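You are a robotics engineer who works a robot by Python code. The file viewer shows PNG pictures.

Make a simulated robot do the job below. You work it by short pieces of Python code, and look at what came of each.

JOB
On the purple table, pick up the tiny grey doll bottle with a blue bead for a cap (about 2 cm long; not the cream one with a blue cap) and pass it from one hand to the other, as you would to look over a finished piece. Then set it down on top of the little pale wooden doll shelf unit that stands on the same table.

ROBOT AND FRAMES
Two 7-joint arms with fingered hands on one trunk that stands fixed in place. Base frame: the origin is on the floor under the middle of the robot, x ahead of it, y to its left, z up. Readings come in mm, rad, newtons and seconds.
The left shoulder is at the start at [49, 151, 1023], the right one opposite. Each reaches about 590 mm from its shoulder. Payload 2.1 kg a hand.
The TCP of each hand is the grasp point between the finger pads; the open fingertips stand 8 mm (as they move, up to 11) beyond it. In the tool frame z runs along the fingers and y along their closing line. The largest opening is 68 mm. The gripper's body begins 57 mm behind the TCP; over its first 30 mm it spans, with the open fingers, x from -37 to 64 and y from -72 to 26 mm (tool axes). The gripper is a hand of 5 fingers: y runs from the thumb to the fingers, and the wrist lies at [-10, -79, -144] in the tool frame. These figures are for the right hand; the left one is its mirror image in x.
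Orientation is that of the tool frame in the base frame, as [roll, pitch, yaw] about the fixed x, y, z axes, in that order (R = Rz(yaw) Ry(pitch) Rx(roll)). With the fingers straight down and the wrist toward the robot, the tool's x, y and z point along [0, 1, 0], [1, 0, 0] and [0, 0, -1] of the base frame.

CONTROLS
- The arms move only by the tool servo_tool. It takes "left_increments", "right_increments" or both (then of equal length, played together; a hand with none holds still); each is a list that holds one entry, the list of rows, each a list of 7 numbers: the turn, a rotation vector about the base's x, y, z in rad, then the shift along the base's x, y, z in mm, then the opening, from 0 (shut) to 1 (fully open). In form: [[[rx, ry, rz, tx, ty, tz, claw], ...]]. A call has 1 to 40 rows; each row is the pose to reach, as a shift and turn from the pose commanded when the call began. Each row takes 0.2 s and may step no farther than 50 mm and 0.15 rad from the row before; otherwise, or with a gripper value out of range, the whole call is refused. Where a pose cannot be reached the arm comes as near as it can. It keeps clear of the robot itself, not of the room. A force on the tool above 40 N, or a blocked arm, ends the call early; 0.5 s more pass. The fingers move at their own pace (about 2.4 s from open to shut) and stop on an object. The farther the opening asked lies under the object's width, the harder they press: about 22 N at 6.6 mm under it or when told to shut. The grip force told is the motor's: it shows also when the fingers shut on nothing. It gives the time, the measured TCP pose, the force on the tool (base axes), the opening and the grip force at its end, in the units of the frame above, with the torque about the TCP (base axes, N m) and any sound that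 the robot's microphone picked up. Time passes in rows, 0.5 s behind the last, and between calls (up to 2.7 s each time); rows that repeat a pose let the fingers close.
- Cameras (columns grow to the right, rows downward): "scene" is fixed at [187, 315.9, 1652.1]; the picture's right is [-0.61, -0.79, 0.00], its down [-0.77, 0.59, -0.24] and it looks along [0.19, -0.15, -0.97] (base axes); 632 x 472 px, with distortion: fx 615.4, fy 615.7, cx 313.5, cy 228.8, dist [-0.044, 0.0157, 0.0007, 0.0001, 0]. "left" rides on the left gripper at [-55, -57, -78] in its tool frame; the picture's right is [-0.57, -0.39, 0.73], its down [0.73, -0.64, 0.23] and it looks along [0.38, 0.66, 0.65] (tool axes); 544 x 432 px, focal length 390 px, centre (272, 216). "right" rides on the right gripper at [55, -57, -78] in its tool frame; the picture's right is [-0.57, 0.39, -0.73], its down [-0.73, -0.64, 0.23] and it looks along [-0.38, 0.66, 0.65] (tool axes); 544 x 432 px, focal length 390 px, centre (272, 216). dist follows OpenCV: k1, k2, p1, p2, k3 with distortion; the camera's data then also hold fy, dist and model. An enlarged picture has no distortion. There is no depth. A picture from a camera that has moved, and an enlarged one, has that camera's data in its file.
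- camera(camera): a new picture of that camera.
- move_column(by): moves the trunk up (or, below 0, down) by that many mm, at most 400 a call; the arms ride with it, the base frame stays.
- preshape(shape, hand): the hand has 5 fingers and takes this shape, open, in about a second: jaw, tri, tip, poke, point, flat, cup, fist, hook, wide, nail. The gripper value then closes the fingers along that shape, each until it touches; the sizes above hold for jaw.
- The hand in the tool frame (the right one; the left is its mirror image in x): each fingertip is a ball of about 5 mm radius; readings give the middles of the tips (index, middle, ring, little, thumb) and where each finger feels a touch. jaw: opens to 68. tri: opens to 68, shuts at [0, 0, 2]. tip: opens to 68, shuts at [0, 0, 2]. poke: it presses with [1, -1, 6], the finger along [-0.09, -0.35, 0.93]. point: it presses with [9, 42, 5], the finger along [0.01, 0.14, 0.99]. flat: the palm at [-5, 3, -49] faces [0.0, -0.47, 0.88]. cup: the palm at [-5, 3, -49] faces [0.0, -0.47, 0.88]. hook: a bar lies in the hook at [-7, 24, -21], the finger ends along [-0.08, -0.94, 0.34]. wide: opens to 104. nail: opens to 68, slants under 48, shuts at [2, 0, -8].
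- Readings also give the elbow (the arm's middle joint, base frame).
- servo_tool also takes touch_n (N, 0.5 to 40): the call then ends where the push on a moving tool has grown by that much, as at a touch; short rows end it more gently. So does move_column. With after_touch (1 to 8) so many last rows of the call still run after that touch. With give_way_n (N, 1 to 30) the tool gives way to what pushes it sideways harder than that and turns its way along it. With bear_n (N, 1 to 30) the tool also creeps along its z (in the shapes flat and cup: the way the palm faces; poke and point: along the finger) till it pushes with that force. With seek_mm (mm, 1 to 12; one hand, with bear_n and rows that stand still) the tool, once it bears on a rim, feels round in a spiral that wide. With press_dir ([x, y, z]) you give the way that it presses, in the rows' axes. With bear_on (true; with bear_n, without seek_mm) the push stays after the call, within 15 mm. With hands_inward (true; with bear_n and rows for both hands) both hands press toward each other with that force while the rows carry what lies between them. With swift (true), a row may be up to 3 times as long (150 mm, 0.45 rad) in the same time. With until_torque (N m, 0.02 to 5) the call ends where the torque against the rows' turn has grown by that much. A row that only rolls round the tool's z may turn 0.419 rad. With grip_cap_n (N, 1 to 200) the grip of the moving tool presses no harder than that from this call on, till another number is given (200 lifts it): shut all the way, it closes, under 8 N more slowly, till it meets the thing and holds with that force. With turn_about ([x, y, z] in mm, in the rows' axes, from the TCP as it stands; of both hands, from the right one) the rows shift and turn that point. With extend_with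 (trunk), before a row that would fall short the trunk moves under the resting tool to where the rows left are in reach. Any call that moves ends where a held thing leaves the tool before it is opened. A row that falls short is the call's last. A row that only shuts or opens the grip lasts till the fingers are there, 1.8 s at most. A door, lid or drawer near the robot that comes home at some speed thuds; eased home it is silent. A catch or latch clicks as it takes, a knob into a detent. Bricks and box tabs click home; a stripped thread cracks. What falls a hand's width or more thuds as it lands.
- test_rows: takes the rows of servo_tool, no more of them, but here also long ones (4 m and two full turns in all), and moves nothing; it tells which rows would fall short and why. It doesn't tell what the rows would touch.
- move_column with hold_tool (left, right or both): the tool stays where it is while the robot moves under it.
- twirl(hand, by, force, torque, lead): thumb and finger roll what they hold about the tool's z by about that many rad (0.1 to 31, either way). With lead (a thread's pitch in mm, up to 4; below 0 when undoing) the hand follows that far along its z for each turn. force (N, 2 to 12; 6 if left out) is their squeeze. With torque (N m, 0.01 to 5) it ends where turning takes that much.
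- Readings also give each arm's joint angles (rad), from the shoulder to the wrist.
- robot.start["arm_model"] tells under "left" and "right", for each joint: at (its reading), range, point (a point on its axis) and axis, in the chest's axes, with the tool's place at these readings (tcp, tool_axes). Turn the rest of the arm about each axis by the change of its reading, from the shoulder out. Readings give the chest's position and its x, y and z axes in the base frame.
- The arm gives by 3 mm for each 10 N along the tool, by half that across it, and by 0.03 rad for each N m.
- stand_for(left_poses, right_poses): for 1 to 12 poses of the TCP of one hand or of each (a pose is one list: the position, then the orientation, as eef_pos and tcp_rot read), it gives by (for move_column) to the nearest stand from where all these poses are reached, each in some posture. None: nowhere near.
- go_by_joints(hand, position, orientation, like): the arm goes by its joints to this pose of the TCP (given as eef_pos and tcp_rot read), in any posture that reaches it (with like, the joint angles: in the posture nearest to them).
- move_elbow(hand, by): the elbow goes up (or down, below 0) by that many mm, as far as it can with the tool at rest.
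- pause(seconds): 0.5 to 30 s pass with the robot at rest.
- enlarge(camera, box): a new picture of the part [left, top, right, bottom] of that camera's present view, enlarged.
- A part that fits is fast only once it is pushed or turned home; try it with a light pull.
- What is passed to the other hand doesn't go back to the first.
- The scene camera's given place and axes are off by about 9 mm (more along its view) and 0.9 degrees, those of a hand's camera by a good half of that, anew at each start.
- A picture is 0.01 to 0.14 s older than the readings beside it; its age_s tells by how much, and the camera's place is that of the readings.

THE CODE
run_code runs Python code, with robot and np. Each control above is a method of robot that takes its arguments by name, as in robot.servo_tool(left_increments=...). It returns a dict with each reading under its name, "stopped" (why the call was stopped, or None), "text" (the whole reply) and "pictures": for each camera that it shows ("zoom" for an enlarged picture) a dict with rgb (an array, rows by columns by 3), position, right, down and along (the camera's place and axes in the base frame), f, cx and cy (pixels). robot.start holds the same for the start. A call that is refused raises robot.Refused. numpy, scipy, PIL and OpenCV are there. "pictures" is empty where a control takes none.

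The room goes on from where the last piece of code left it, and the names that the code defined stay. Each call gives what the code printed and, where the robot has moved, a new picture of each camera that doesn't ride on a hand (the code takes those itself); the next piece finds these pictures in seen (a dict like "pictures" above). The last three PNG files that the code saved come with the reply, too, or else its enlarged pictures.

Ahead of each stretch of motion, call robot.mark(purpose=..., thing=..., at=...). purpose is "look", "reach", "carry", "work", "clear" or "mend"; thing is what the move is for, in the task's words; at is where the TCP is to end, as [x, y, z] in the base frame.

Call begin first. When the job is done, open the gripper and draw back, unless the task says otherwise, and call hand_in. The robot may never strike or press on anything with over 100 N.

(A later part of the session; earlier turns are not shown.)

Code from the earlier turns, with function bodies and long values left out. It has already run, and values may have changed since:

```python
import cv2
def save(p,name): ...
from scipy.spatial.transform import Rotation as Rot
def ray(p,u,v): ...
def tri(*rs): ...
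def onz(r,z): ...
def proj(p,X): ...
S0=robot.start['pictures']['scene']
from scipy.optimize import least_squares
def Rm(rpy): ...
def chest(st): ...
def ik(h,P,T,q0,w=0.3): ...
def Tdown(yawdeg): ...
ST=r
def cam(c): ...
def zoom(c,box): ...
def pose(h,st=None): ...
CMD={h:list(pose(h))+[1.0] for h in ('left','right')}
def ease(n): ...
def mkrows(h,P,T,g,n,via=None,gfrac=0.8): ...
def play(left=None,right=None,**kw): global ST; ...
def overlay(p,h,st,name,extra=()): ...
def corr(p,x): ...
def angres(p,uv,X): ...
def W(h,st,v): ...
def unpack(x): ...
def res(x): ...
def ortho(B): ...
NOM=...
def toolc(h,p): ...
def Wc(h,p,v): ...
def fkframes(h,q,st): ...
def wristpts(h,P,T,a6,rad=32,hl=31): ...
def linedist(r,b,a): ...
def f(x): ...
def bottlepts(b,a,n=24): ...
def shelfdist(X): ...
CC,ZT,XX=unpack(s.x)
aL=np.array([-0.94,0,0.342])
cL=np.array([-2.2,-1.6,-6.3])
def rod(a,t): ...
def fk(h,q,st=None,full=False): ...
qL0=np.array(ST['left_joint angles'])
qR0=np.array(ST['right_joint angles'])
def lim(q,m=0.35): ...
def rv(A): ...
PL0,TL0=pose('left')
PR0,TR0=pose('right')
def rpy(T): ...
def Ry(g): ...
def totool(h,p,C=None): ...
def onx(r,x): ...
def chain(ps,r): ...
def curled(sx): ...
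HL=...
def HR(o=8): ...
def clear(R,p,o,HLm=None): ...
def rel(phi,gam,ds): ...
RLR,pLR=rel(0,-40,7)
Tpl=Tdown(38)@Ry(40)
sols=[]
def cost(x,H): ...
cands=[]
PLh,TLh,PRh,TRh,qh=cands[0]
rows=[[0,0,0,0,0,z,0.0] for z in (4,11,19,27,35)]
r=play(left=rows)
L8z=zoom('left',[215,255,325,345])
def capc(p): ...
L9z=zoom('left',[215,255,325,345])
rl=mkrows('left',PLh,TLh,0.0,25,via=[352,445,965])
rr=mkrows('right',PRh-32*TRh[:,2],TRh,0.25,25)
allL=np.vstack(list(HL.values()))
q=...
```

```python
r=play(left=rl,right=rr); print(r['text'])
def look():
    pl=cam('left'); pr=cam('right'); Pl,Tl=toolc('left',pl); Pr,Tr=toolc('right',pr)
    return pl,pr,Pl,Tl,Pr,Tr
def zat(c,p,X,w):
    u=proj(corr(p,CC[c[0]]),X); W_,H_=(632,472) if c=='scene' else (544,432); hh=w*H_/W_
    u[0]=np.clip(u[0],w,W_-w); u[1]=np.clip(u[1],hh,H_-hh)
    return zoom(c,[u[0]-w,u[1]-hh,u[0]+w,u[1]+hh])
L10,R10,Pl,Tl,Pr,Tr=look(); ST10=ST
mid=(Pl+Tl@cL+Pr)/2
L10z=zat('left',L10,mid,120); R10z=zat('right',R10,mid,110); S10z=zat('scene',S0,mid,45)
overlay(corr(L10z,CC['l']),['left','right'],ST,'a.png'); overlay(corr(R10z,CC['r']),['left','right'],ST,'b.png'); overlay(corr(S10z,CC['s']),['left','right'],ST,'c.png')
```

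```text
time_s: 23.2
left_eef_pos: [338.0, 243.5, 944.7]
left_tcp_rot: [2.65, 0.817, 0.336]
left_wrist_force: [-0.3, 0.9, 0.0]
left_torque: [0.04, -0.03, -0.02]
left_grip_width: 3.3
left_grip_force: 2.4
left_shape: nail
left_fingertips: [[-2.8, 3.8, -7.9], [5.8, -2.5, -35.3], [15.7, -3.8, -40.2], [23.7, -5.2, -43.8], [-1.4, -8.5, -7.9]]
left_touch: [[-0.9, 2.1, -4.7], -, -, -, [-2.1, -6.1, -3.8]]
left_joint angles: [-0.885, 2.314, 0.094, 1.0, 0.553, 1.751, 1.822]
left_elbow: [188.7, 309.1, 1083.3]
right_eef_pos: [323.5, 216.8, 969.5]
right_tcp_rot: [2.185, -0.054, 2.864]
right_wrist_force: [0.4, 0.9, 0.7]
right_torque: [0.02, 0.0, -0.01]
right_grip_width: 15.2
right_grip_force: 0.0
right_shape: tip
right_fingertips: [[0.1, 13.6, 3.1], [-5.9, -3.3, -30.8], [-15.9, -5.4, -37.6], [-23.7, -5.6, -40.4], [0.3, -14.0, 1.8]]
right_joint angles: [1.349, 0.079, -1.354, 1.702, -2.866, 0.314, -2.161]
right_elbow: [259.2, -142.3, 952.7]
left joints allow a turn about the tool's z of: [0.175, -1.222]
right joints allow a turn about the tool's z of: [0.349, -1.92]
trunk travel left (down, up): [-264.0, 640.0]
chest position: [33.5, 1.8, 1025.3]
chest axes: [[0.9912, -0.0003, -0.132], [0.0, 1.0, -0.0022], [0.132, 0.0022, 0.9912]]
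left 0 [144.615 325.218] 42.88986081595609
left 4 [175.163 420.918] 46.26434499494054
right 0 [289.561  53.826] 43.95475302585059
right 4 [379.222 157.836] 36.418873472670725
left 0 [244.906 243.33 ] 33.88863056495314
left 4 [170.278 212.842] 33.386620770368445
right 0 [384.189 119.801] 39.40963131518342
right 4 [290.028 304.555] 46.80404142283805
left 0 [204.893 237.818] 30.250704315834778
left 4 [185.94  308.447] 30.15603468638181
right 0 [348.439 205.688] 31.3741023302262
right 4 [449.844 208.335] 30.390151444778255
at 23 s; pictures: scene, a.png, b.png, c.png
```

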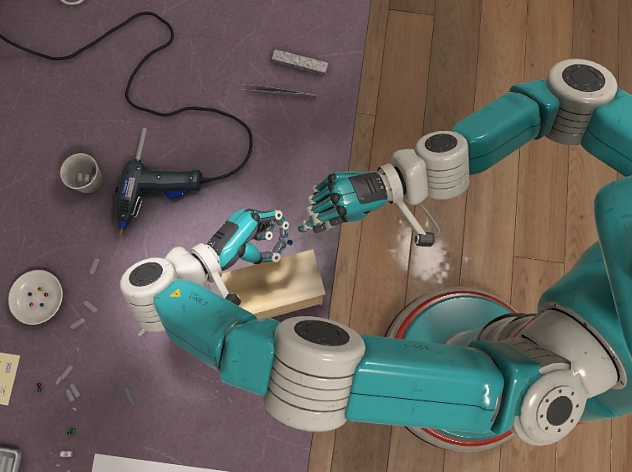

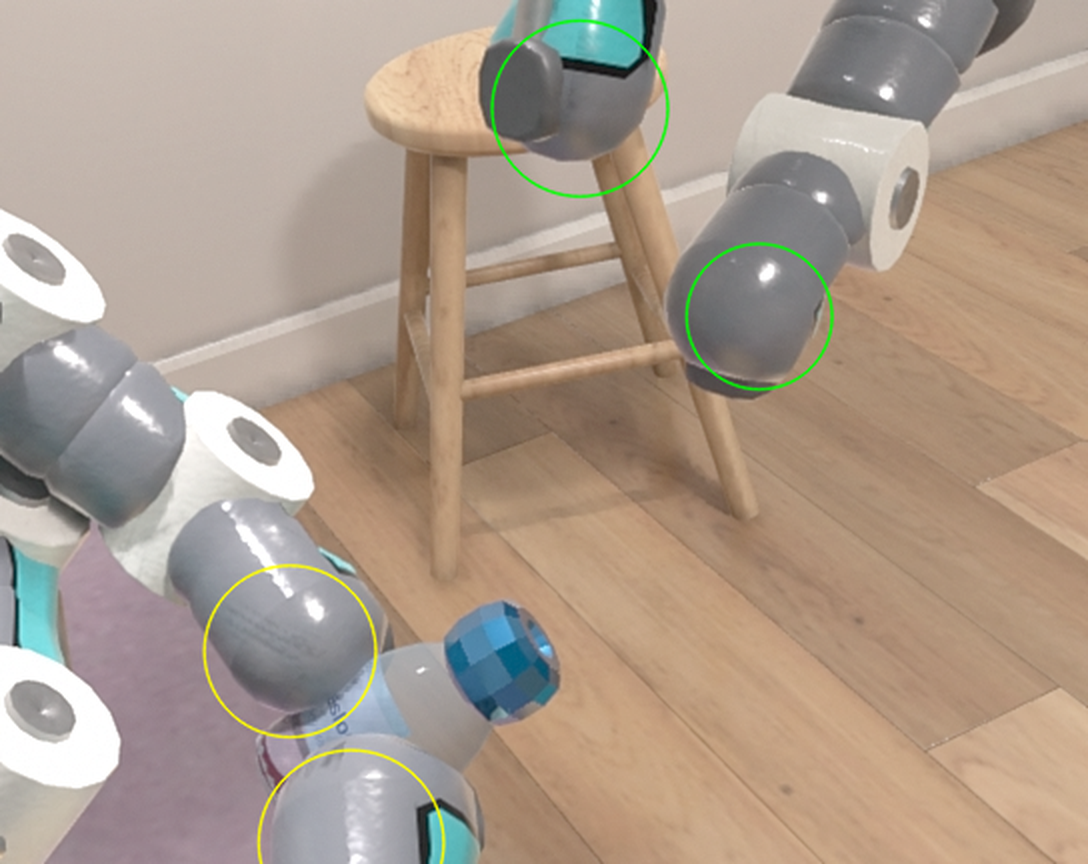

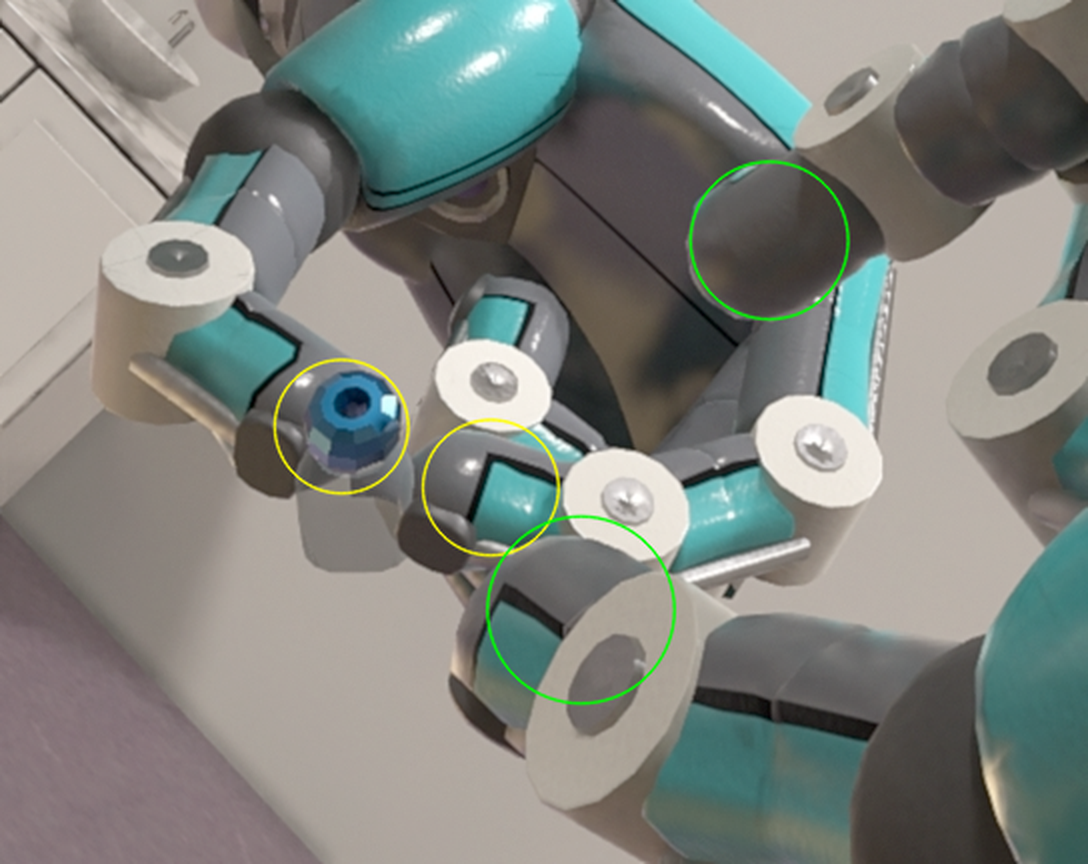

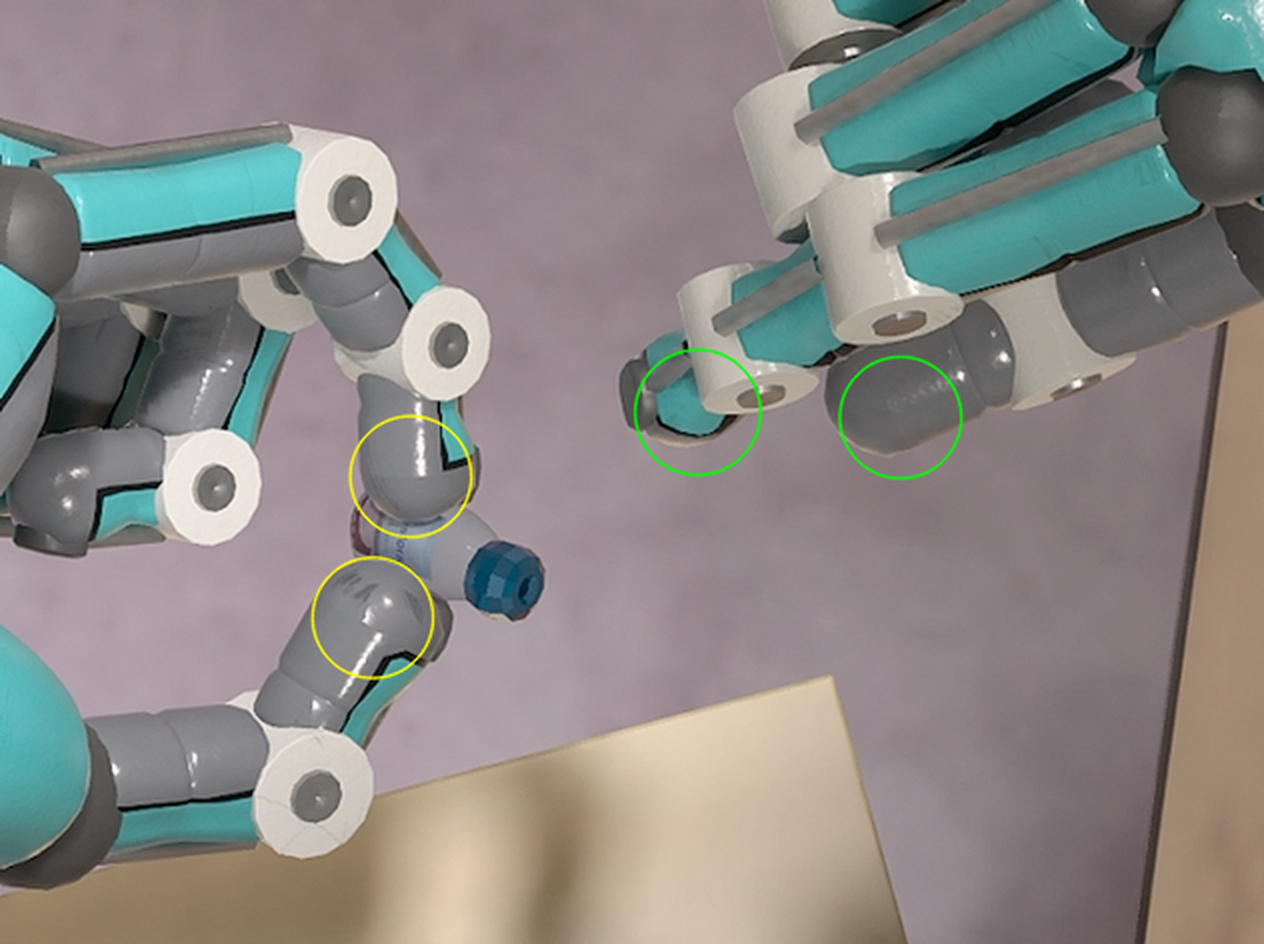

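```python
Xb=Pl+Tl@(cL+aL*4)
L10b=zat('left',L10,Xb,48); R10b=zat('right',R10,Xb,45); S10b=zat('scene',S0,Xb,13)
overlay(L10b,[],ST,'a.png'); overlay(R10b,[],ST,'b.png'); overlay(S10b,[],ST,'c.png')
L10f=zat('left',L10,Pr+Tr@[0,2,-5],95)
```

```text
at 23 s; pictures: a.png, b.png, c.png
```

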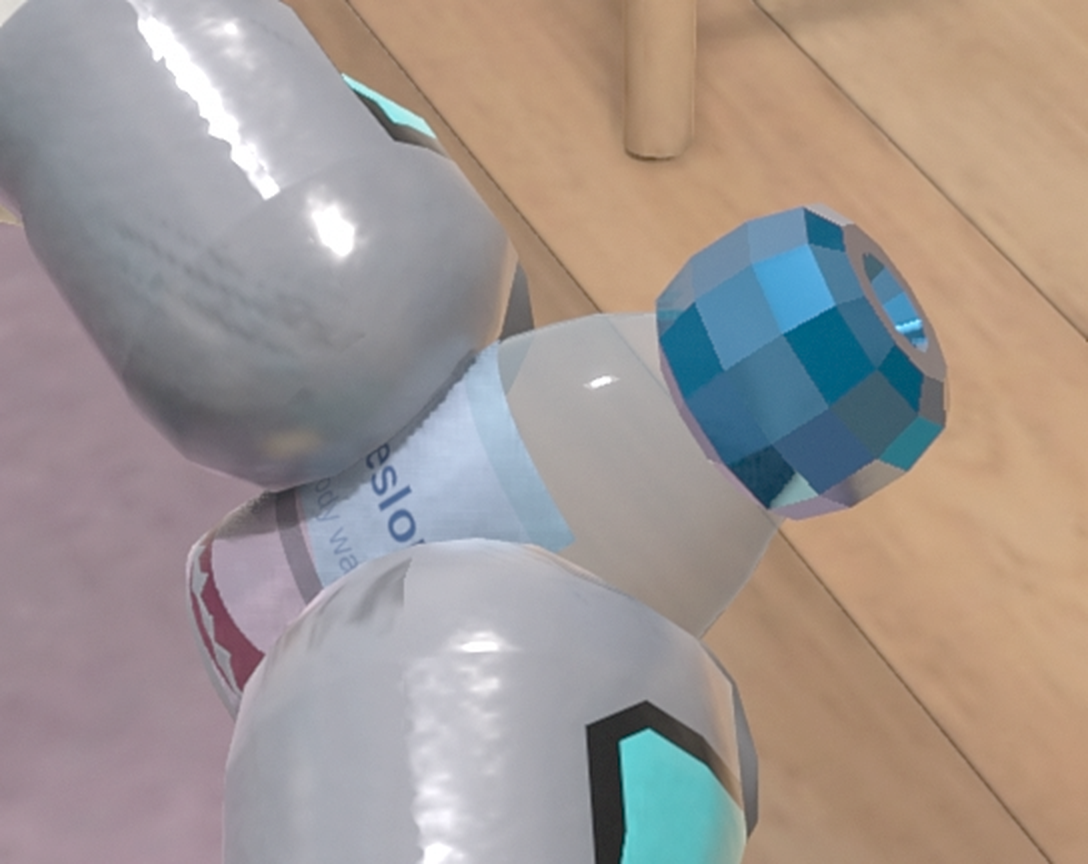

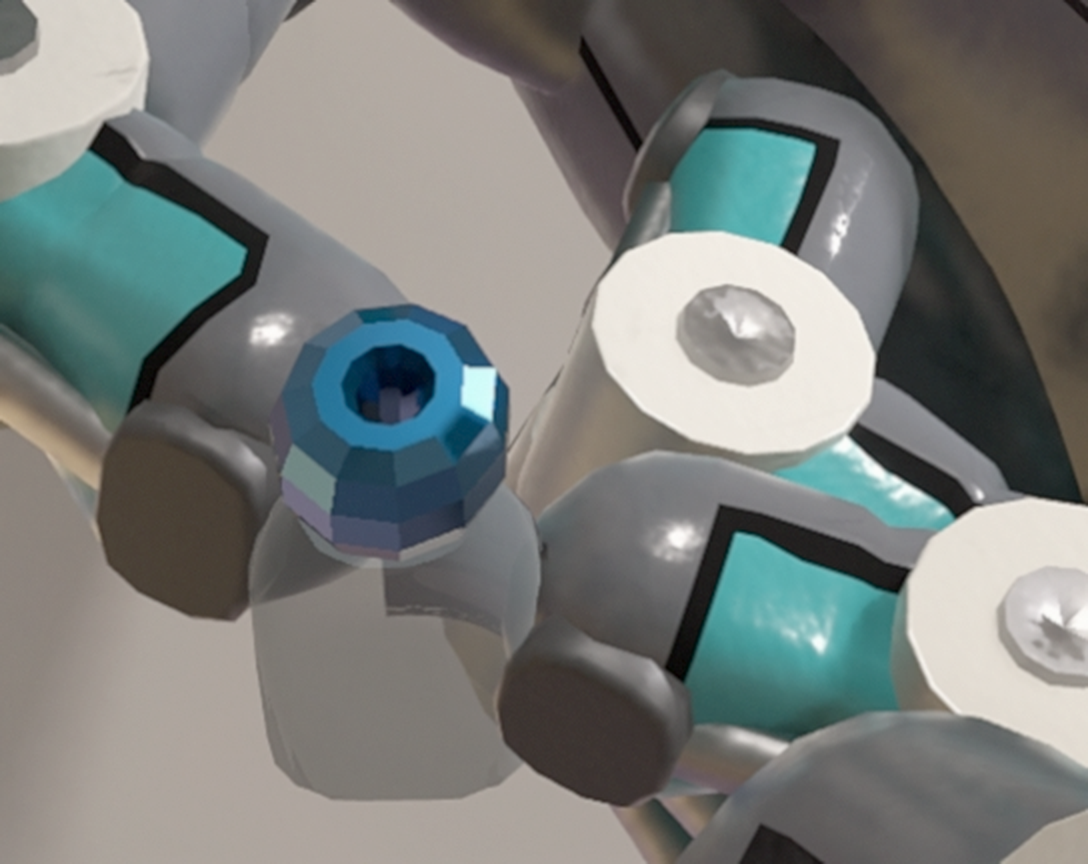

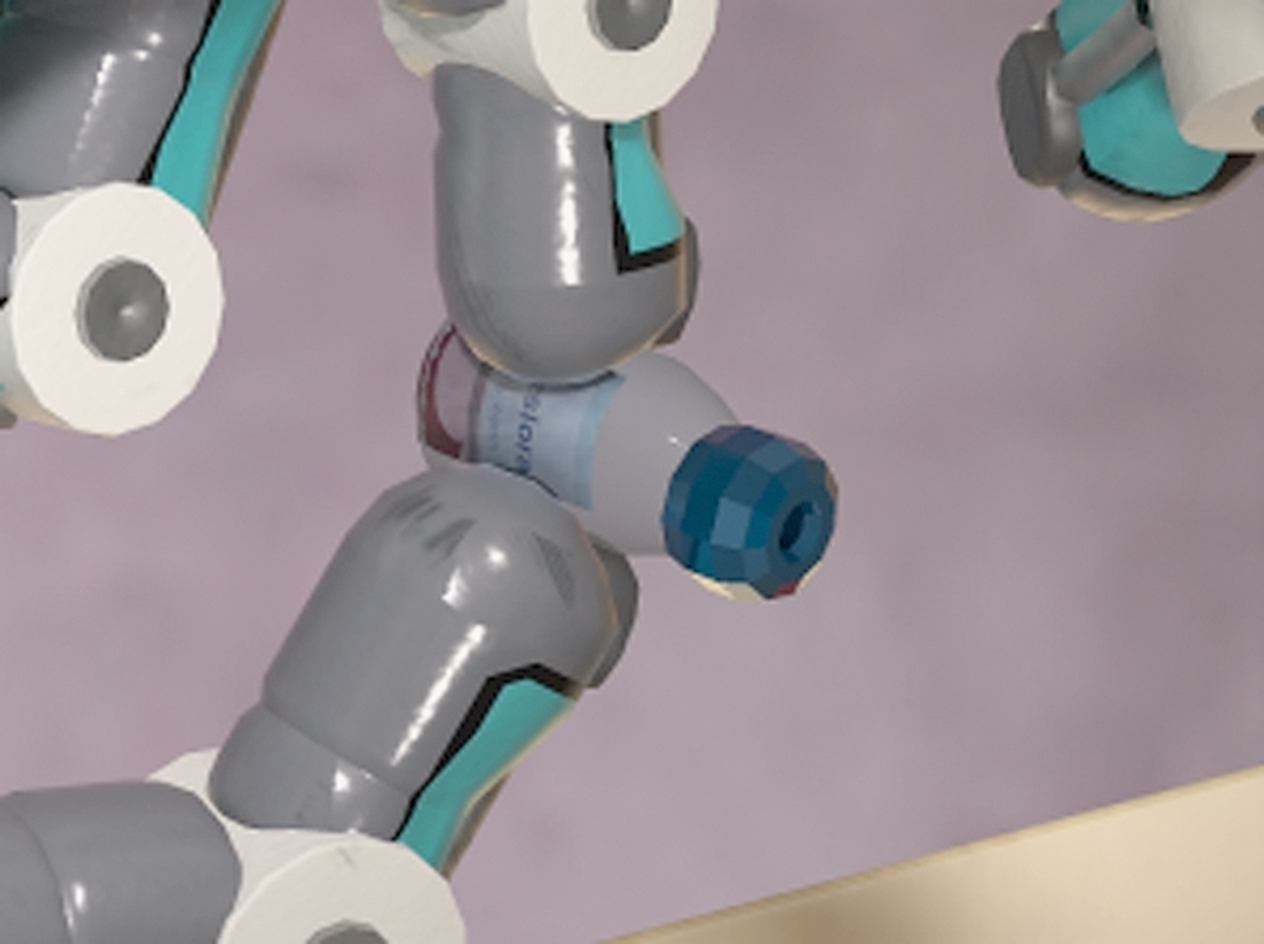

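```python
overlay(L10f,[],ST,'a.png')
```

```text
at 23 s; pictures: a.png
```

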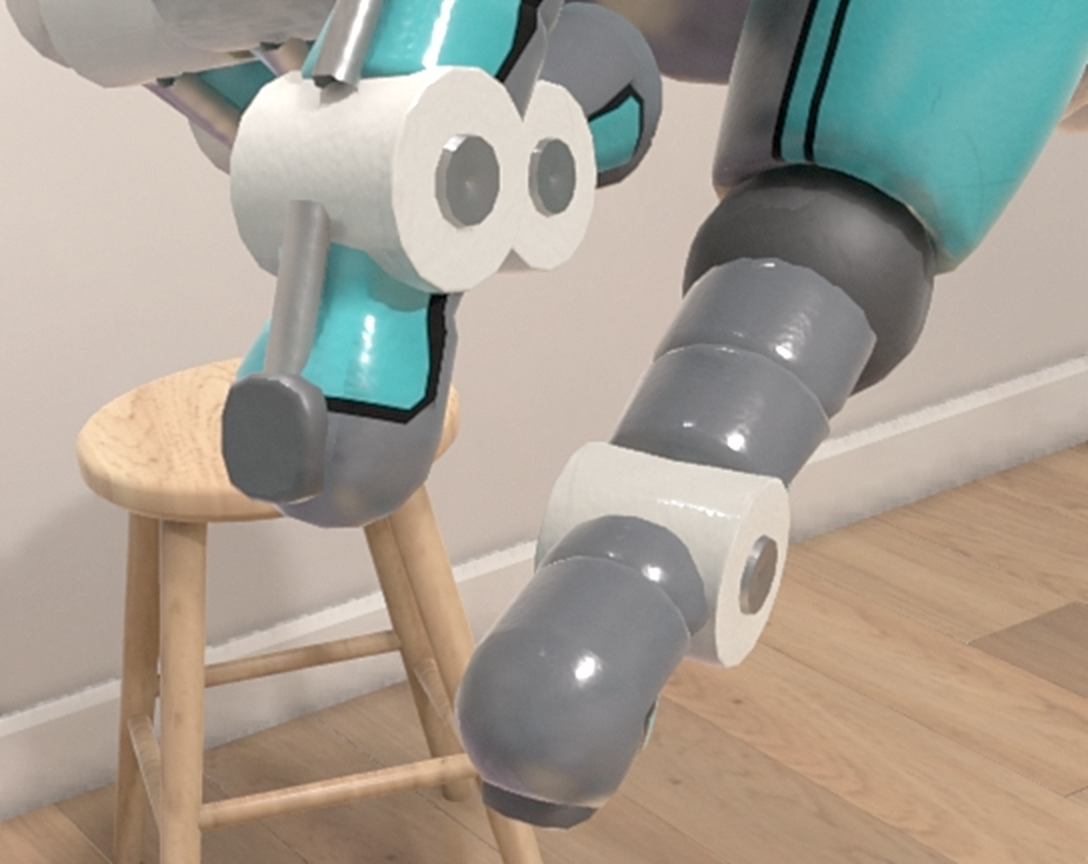

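```python
def bodysdf(r,b,a,R0=3.95):
    o,d=r; t0=(b+5*a-o)@d; X=o+np.outer(t0+np.linspace(-14,14,561),d)-b
    s_=X@a; rr=np.linalg.norm(X-np.outer(s_,a),axis=1); k=.5
    q=np.c_[np.maximum(k-s_,s_-9.3),rr-(R0-k)]
    return (np.linalg.norm(np.maximum(q,0),axis=1)+np.minimum(q.max(1),0)-k).min()
def localba(P_,sil,a0,sig=(2,.008)):
    nm=list(P_); ks=['l','r','s']
    X0=np.array([tri(*[ray(corr(p,CC[k]),u/2-.25,v/2-.25) for k,p,(u,v) in P_[n]])[0] for n in nm])
    u0=np.cross(a0,[.3,.2,1]); u0/=np.linalg.norm(u0); v0=np.cross(a0,u0)
    def un(x):
        a=a0+x[18]*u0+x[19]*v0
        return {k:CC[k]+x[6*i:6*i+6] for i,k in enumerate(ks)},a/np.linalg.norm(a),dict(zip(nm,x[22:].reshape(-1,3)))
    def f(x):
        C,a,X=un(x); r=list(x[:18]/np.tile([sig[0]]*3+[sig[1]]*3,3))+[(x[20]-15.2)/.3,(x[21]-2.5)/.3]
        for n in nm:
            for k,p,(u,v) in P_[n]:
                e,d=angres(corr(p,C[k]),(u/2-.25,v/2-.25),X[n]); r+=list(e/(.5 if 'ball' in n else np.hypot(.05,1.0*d/p['f'])))
        if 'top' in X: r+=list((X['top']-X['cap']-x[21]*a)/.05)
        b=X['cap']-x[20]*a
        for k,p,(u,v) in sil: r.append(bodysdf(ray(corr(p,C[k]),u/2-.25,v/2-.25),b,a)/.12)
        return np.array(r)
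    so=least_squares(f,np.r_[np.zeros(20),15.2,2.5,X0.ravel()],x_scale='jac',loss='soft_l1',diff_step=None)
    C,a,X=un(so.x); print('cost',so.cost,'maxres',abs(so.fun).max(),so.x[:22]); print('sil',so.fun[-len(sil):]*.12)
    return C,a,X,X['cap']-so.x[20]*a
P10={'cap':[('l',L10b,(803,362)),('r',R10b,(391,430)),('s',S10b,(751,513))],
'top':[('l',L10b,(896,302)),('r',R10b,(389,385)),('s',S10b,(800,527))],
'iDIP':[('l',L10z,(254,441)),('r',R10z,(628,500)),('s',S10z,(448,345))],
'iPIP':[('l',L10z,(35,259)),('r',R10z,(821,446)),('s',S10z,(351,200))],
'mDIP':[('l',L10z,(44,709)),('r',R10b,(738,331)),('s',S10b,(128,311))],
'tIP':[('r',R10z,(178,256)),('s',S10z,(317,797))],
'rtIP':[('l',L10f,(763,576)),('r',R10z,(606,682)),('s',S10z,(1077,386))],
'riDIP':[('l',L10f,(473,181)),('r',R10z,(850,90)),('s',S10z,(762,396))],
'rmDIP':[('l',L10f,(555,177)),('r',R10z,(1021,364))],
'iball':[('r',R10z,(768,240)),('l',L10f,(342,425)),('s',S10z,(688,392))],
'tball':[('l',L10f,(553,710)),('s',S10z,(887,397))]}
sil=[('r',R10b,uv) for uv in ((253,620),(266,730),(290,778),(380,800),(460,799),(520,767),(541,580))]+[('l',L10b,uv) for uv in ((186,580),(205,660),(235,715),(240,505))]+[('s',S10b,uv) for uv in ((417,400),(445,327),(427,462),(660,352))]
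C10,a10,X10,b10=localba(P10,sil,Tl@aL)
for n,X in X10.items(): print(n,Tl.T@(X-Pl),Tr.T@(X-Pr))
print('axis L',Tl.T@a10,'axis R',Tr.T@a10,'base',Tl.T@(b10-Pl))
```

```text
cost 17.677124821382264 maxres 4.562762415283895 [ 0.55   0.607  1.219 -0.001  0.004 -0.007  0.941 -0.316  2.34  -0.001
  0.001  0.004  0.727  0.777 -0.199 -0.001  0.001  0.001  0.117 -0.011
 14.486  2.467]
sil [ 0.175  0.119  0.073 -0.548 -0.199  0.181  0.041  0.153  0.059 -0.029
  0.047 -0.15   0.02  -0.162  0.045]
cap [-10.361  -3.223   0.254] [ 0.688  3.038 34.907]
top [-12.705  -3.446   0.993] [ 2.425  3.157 33.157]
iDIP [-7.461 15.153 -7.929] [-17.015   9.698  27.47 ]
iPIP [ -8.71   25.866 -20.822] [-27.376  22.218  23.173]
mDIP [  0.863  -0.013 -21.918] [-13.401  19.949  46.882]
tIP [ -6.066 -23.581 -11.049] [11.305 12.168 54.   ]
rtIP [-36.923  22.002  33.934] [  4.584 -19.376  -9.35 ]
riDIP [-47.311  18.83   -4.77 ] [ 4.673 20.533 -4.527]
rmDIP [-47.339  33.597  13.017] [ -2.752   3.845 -18.698]
iball [-35.695  17.389  -3.555] [-0.892 15.371  4.467]
tball [-26.319  17.939  22.79 ] [ -1.091 -12.592   3.876]
axis L [-0.951 -0.105  0.292] axis R [ 0.714  0.056 -0.698] base [ 3.411 -1.701 -3.973]
at 23 s; pictures: none, as the robot has not moved
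```

```python
mR=(X10['iball']+X10['tball'])/2; neck=X10['cap']-2.3*a10
dR=Tr@(rod([0,1,0],np.radians(-4))@rod([1,0,0],np.radians(1)))@Tr.T
print((dR@Tr).T@a10)
Pn=neck-dR@(mR-Pr); d=Pn-Pr; print(d,Tr.T@d)
P=CMD['right'][0]+d; T=dR@CMD['right'][1]
rr=mkrows('right',P,T,0.25,9,via=CMD['right'][0]+d*.5+a10*3)
t=robot.test_rows(right_increments=[rr]); print(t['text'])
if 'every row is in reach' in t['text']:
    robot.mark(purpose='reach',thing='tiny grey doll bottle in the left hand',at=[float(x) for x in P])
    r=play(right=rr,touch_n=4); print(r['text'])
    L11,R11,Pl,Tl,Pr,Tr=look(); ST11=ST
    L11z=zat('left',L11,neck+[0,0,3],110); R11z=zat('right',R11,neck,120); S11z=zat('scene',S0,neck,35)
    overlay(L11z,[],ST,'a.png'); overlay(R11z,[],ST,'b.png'); overlay(S11z,[],ST,'c.png')
```

```text
[ 0.663  0.043 -0.747]
[  6.292  26.742 -17.248] [ 0.327  1.594 32.397]
every row is in reach
right fingertips at the last pose, as now bent (base frame): [[333.0, 254.0, 963.0], [327.0, 217.0, 970.0], [334.0, 208.0, 971.0], [341.0, 203.0, 973.0], [327.0, 238.0, 941.0]]
time_s: 25.3
left_eef_pos: [338.2, 243.6, 944.7]
left_tcp_rot: [2.65, 0.817, 0.336]
left_wrist_force: [0.2, 0.4, 0.1]
left_torque: [-0.04, 0.01, 0.01]
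left_grip_width: 3.6
left_grip_force: 3.0
left_shape: nail
left_fingertips: [[-2.7, 4.2, -8.5], [5.8, -2.5, -35.3], [15.7, -3.8, -40.2], [23.7, -5.2, -43.8], [-1.4, -8.5, -7.9]]
left_touch: [[-0.3, 2.4, -5.6], -, -, -, [-0.9, -6.1, -3.9]]
left_joint angles: [-0.88, 2.314, 0.093, 1.002, 0.552, 1.751, 1.826]
left_elbow: [188.7, 309.1, 1083.3]
right_eef_pos: [329.5, 242.6, 952.5]
right_tcp_rot: [2.206, -0.015, 2.811]
right_wrist_force: [0.2, -0.6, -0.1]
right_torque: [0.01, 0.0, 0.03]
right_grip_width: 15.2
right_grip_force: 0.1
right_shape: tip
right_fingertips: [[0.1, 13.6, 3.1], [-5.9, -3.3, -30.8], [-15.9, -5.4, -37.6], [-23.7, -5.6, -40.4], [0.3, -14.0, 1.8]]
right_joint angles: [1.258, -0.063, -1.311, 1.564, -2.878, 0.361, -2.318]
right_elbow: [248.2, -112.8, 937.4]
right joints allow a turn about the tool's z of: [0.175, -1.396]
trunk travel left (down, up): [-264.0, 640.0]
chest position: [33.6, 2.9, 1023.9]
chest axes: [[0.9912, -0.0003, -0.1326], [0.0, 1.0, -0.0025], [0.1326, 0.0025, 0.9912]]
at 25 s; pictures: scene, a.png, b.png, c.png
```

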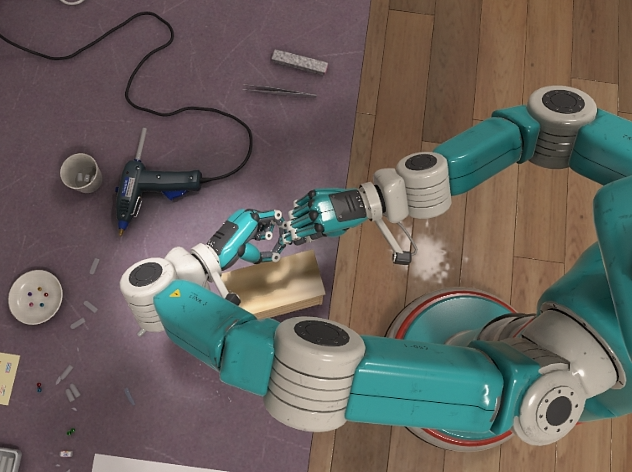

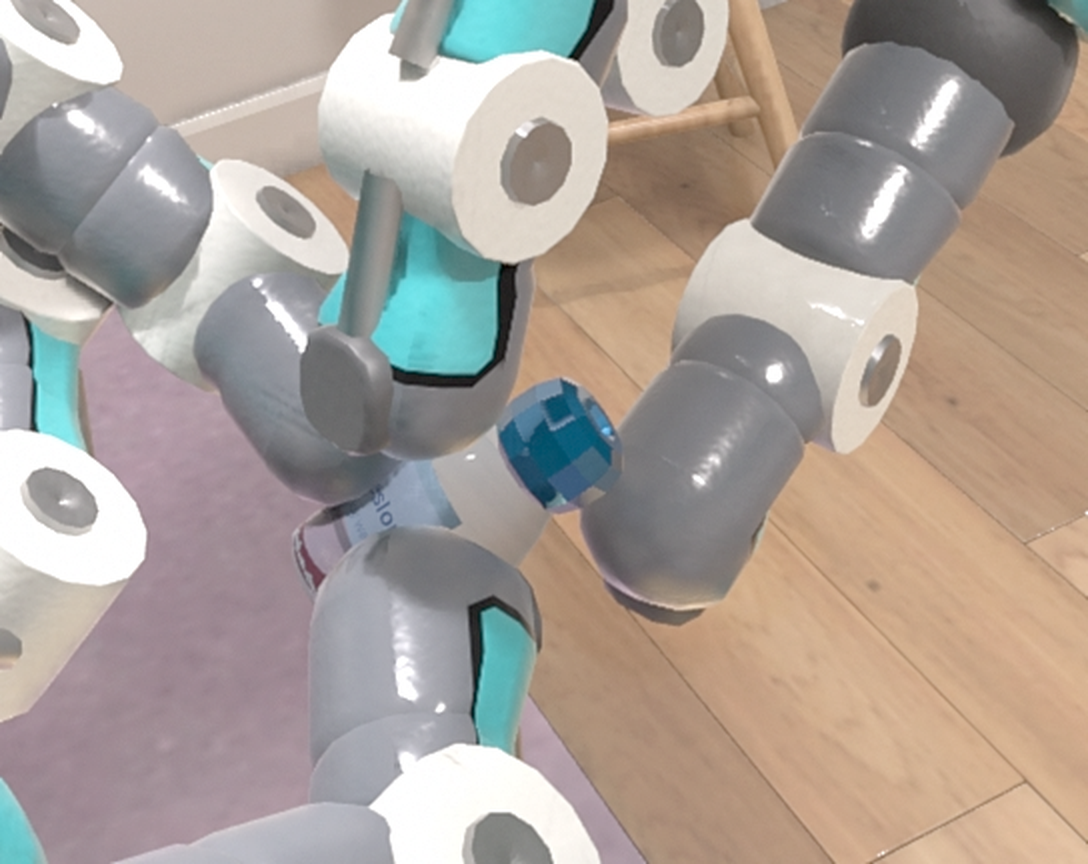

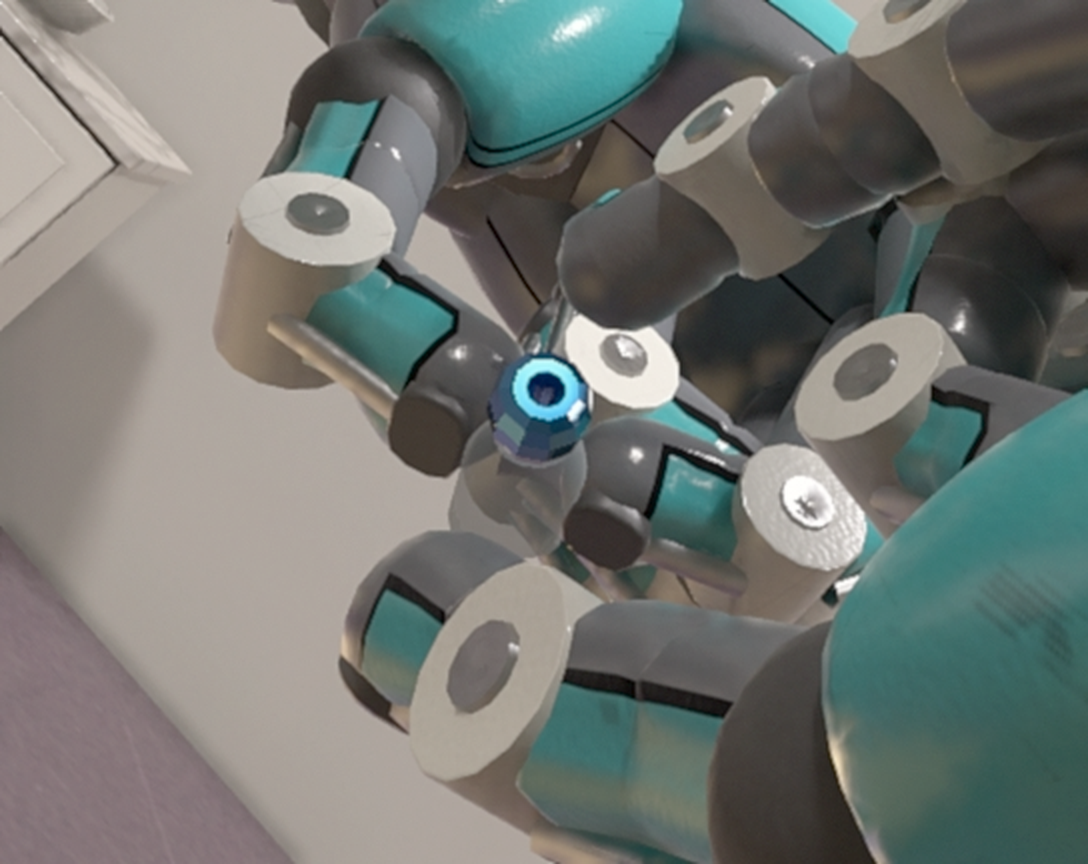

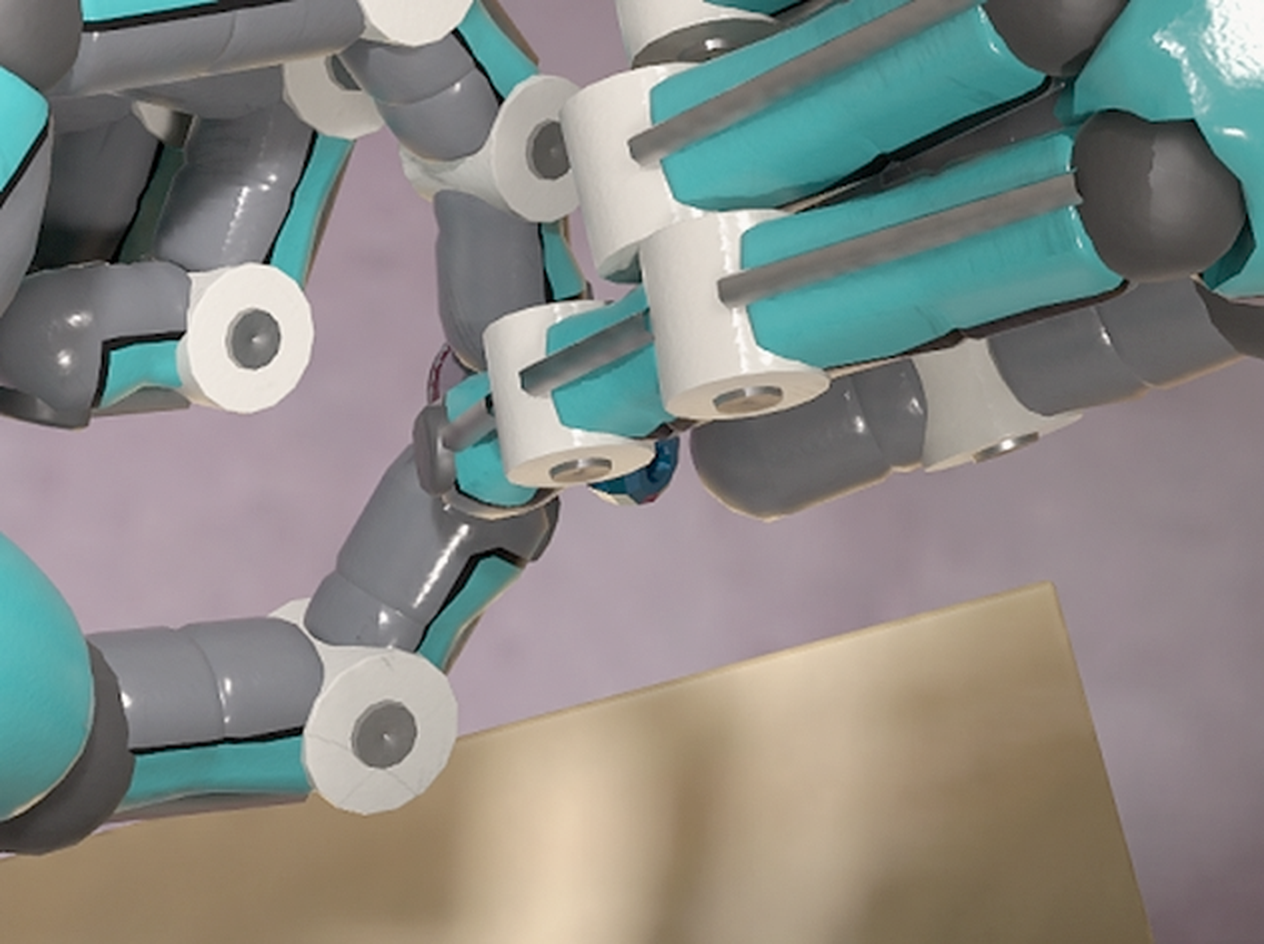

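```python
P11={'cap':[('l',L11z,(560,445)),('r',R11z,(540,409))],
'top':[('l',L11z,(599,419)),('r',R11z,(545,388)),('s',S11z,(662,464))],
'iDIP':[('l',L11z,(287,211)),('r',R11z,(807,501)),('s',S11z,(553,150))],
'mDIP':[('l',L11z,(60,498)),('r',R11z,(623,353)),('s',S11z,(256,340))],
'tIP':[('r',R11z,(318,212)),('s',S11z,(386,734))],
'rtIP':[('l',L11z,(883,370)),('r',R11z,(482,666)),('s',S11z,(1006,448))],
'riDIP':[('l',L11z,(540,161)),('r',R11z,(707,121)),('s',S11z,(582,470))],
'rmDIP':[('l',L11z,(680,30)),('r',R11z,(864,371))]}
C11,_,X11,_=localba(P11,[('l',L11z,(293,545)),('l',L11z,(305,585)),('r',R11z,(450,510)),('r',R11z,(462,462)),('r',R11z,(585,480)),('s',S11z,(428,385))],a10)
P10r,T10r=toolc('right',R10)
dd=np.array([Tr.T@(X11[n]-Pr)-T10r.T@(X10[n]-P10r) for n in ('rtIP','riDIP','rmDIP')]); print(dd)
m11=Pr+Tr@(T10r.T@(mR-P10r)+dd[:2].mean(0))
e=X11['cap']-m11; lat=np.cross(Tr[:,1],a10)
print('cap centre from pinch: axial',e@a10,'closing',(e-(e@a10)*a10)@Tr[:,1],'lateral',e@lat, 'lat dir in R',Tr.T@lat,'in L',Tl.T@lat)
ib=Pr+Tr@(T10r.T@(X10['iball']-P10r)+dd[:2].mean(0)); tb=2*m11-ib
ex=[ib+(tb-ib)*t for t in np.linspace(0,1,9)]+[X11['cap']-a10*t for t in (0,2.3,5)]
overlay(corr(L11z,C11['l']),[],ST,'a.png',extra=ex); overlay(corr(R11z,C11['r']),[],ST,'b.png',extra=ex)
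```

```text
cost 4.1100675435443845 maxres 1.1786309549694234 [-0.182  0.457  0.327 -0.002  0.002 -0.005  0.822 -0.006  0.229 -0.002
  0.004  0.003  0.282  0.778 -0.085 -0.001 -0.    -0.002 -0.004 -0.02
 14.846  2.497]
sil [ 0.067 -0.12   0.056  0.005  0.096 -0.006]
[[ 0.557 -1.765 -1.471]
 [ 0.515 -1.817 -1.534]
 [ 0.597 -1.728 -1.536]]
cap centre from pinch: axial 0.3280877502118642 closing 0.565692184238036 lateral -0.3871137958358656 lat dir in R [-0.744 -0.    -0.667] in L [-0.103  0.994  0.023]
at 25 s; pictures: a.png, b.png
```

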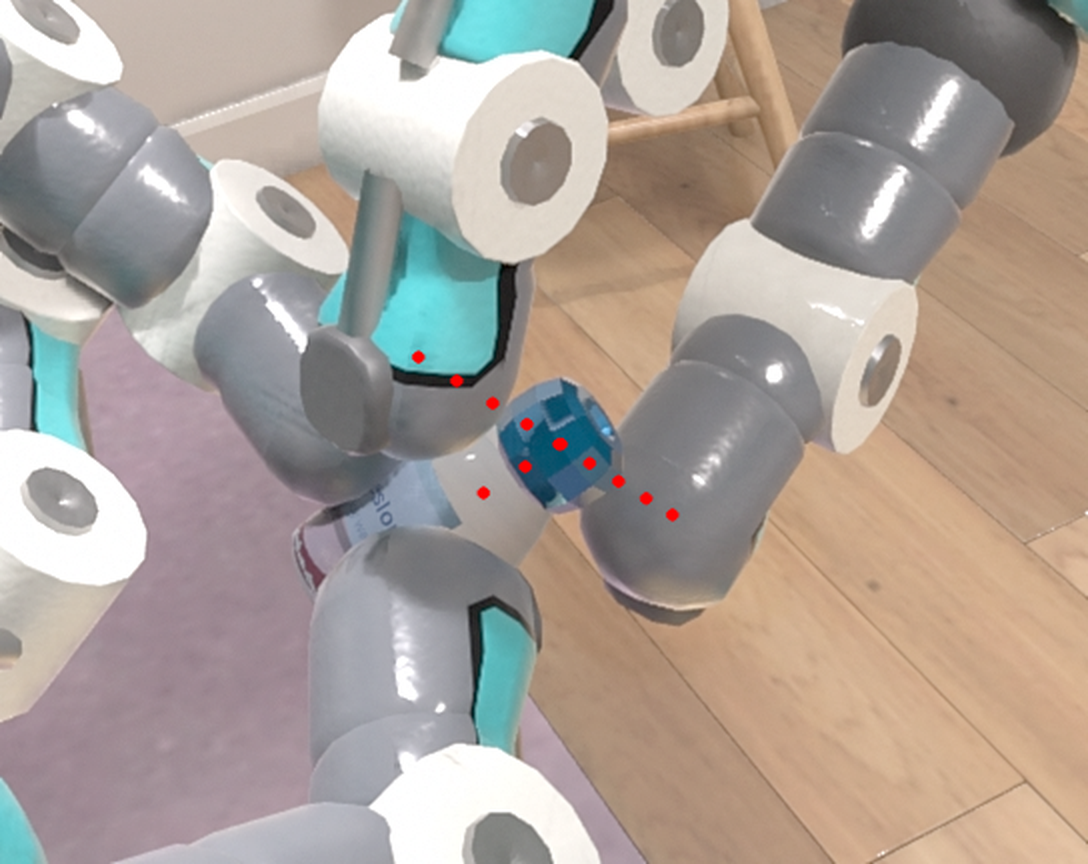

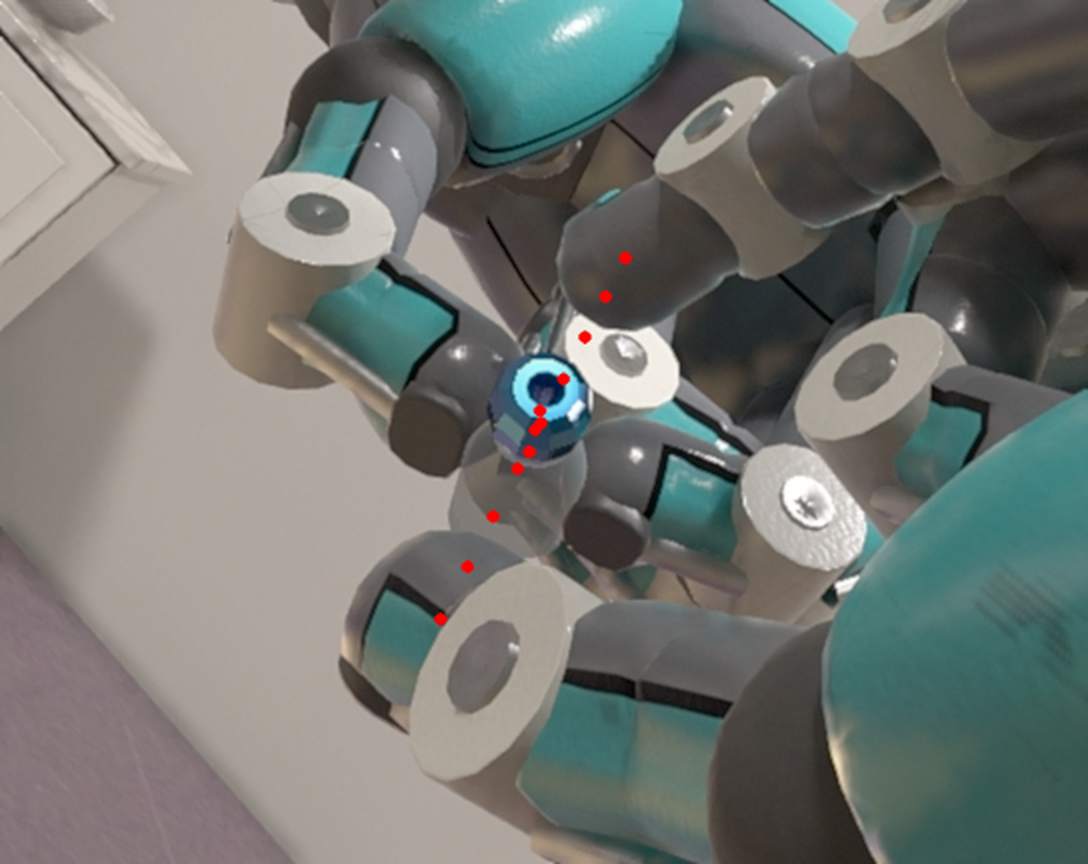

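```python
d=-2.3*a10+0.45*Tr[:,1]-0.6*lat; print(d)
r=play(right=mkrows('right',CMD['right'][0]+d,CMD['right'][1],0.25,2)); print(r['right_eef_pos'],r['stopped'],r.get('right_touch'),r.get('left_touch'))
P11r,T11r=Pr,Tr
L12,R12,Pl,Tl,Pr,Tr=look(); ST12=ST
L12z=zat('left',L12,neck+[0,0,3],110); R12z=zat('right',R12,neck,120); S12z=zat('scene',S0,neck,35)
overlay(L12z,[],ST,'a.png'); overlay(R12z,[],ST,'b.png'); overlay(S12z,[],ST,'c.png')
```

```text
[ 1.634  1.463 -0.979]
[331.9, 245.9, 953.9] None None [[-1.8, 1.7, -5.3], None, None, None, [-0.5, -6.0, -4.0]]
at 26 s; pictures: scene, a.png, b.png, c.png
```

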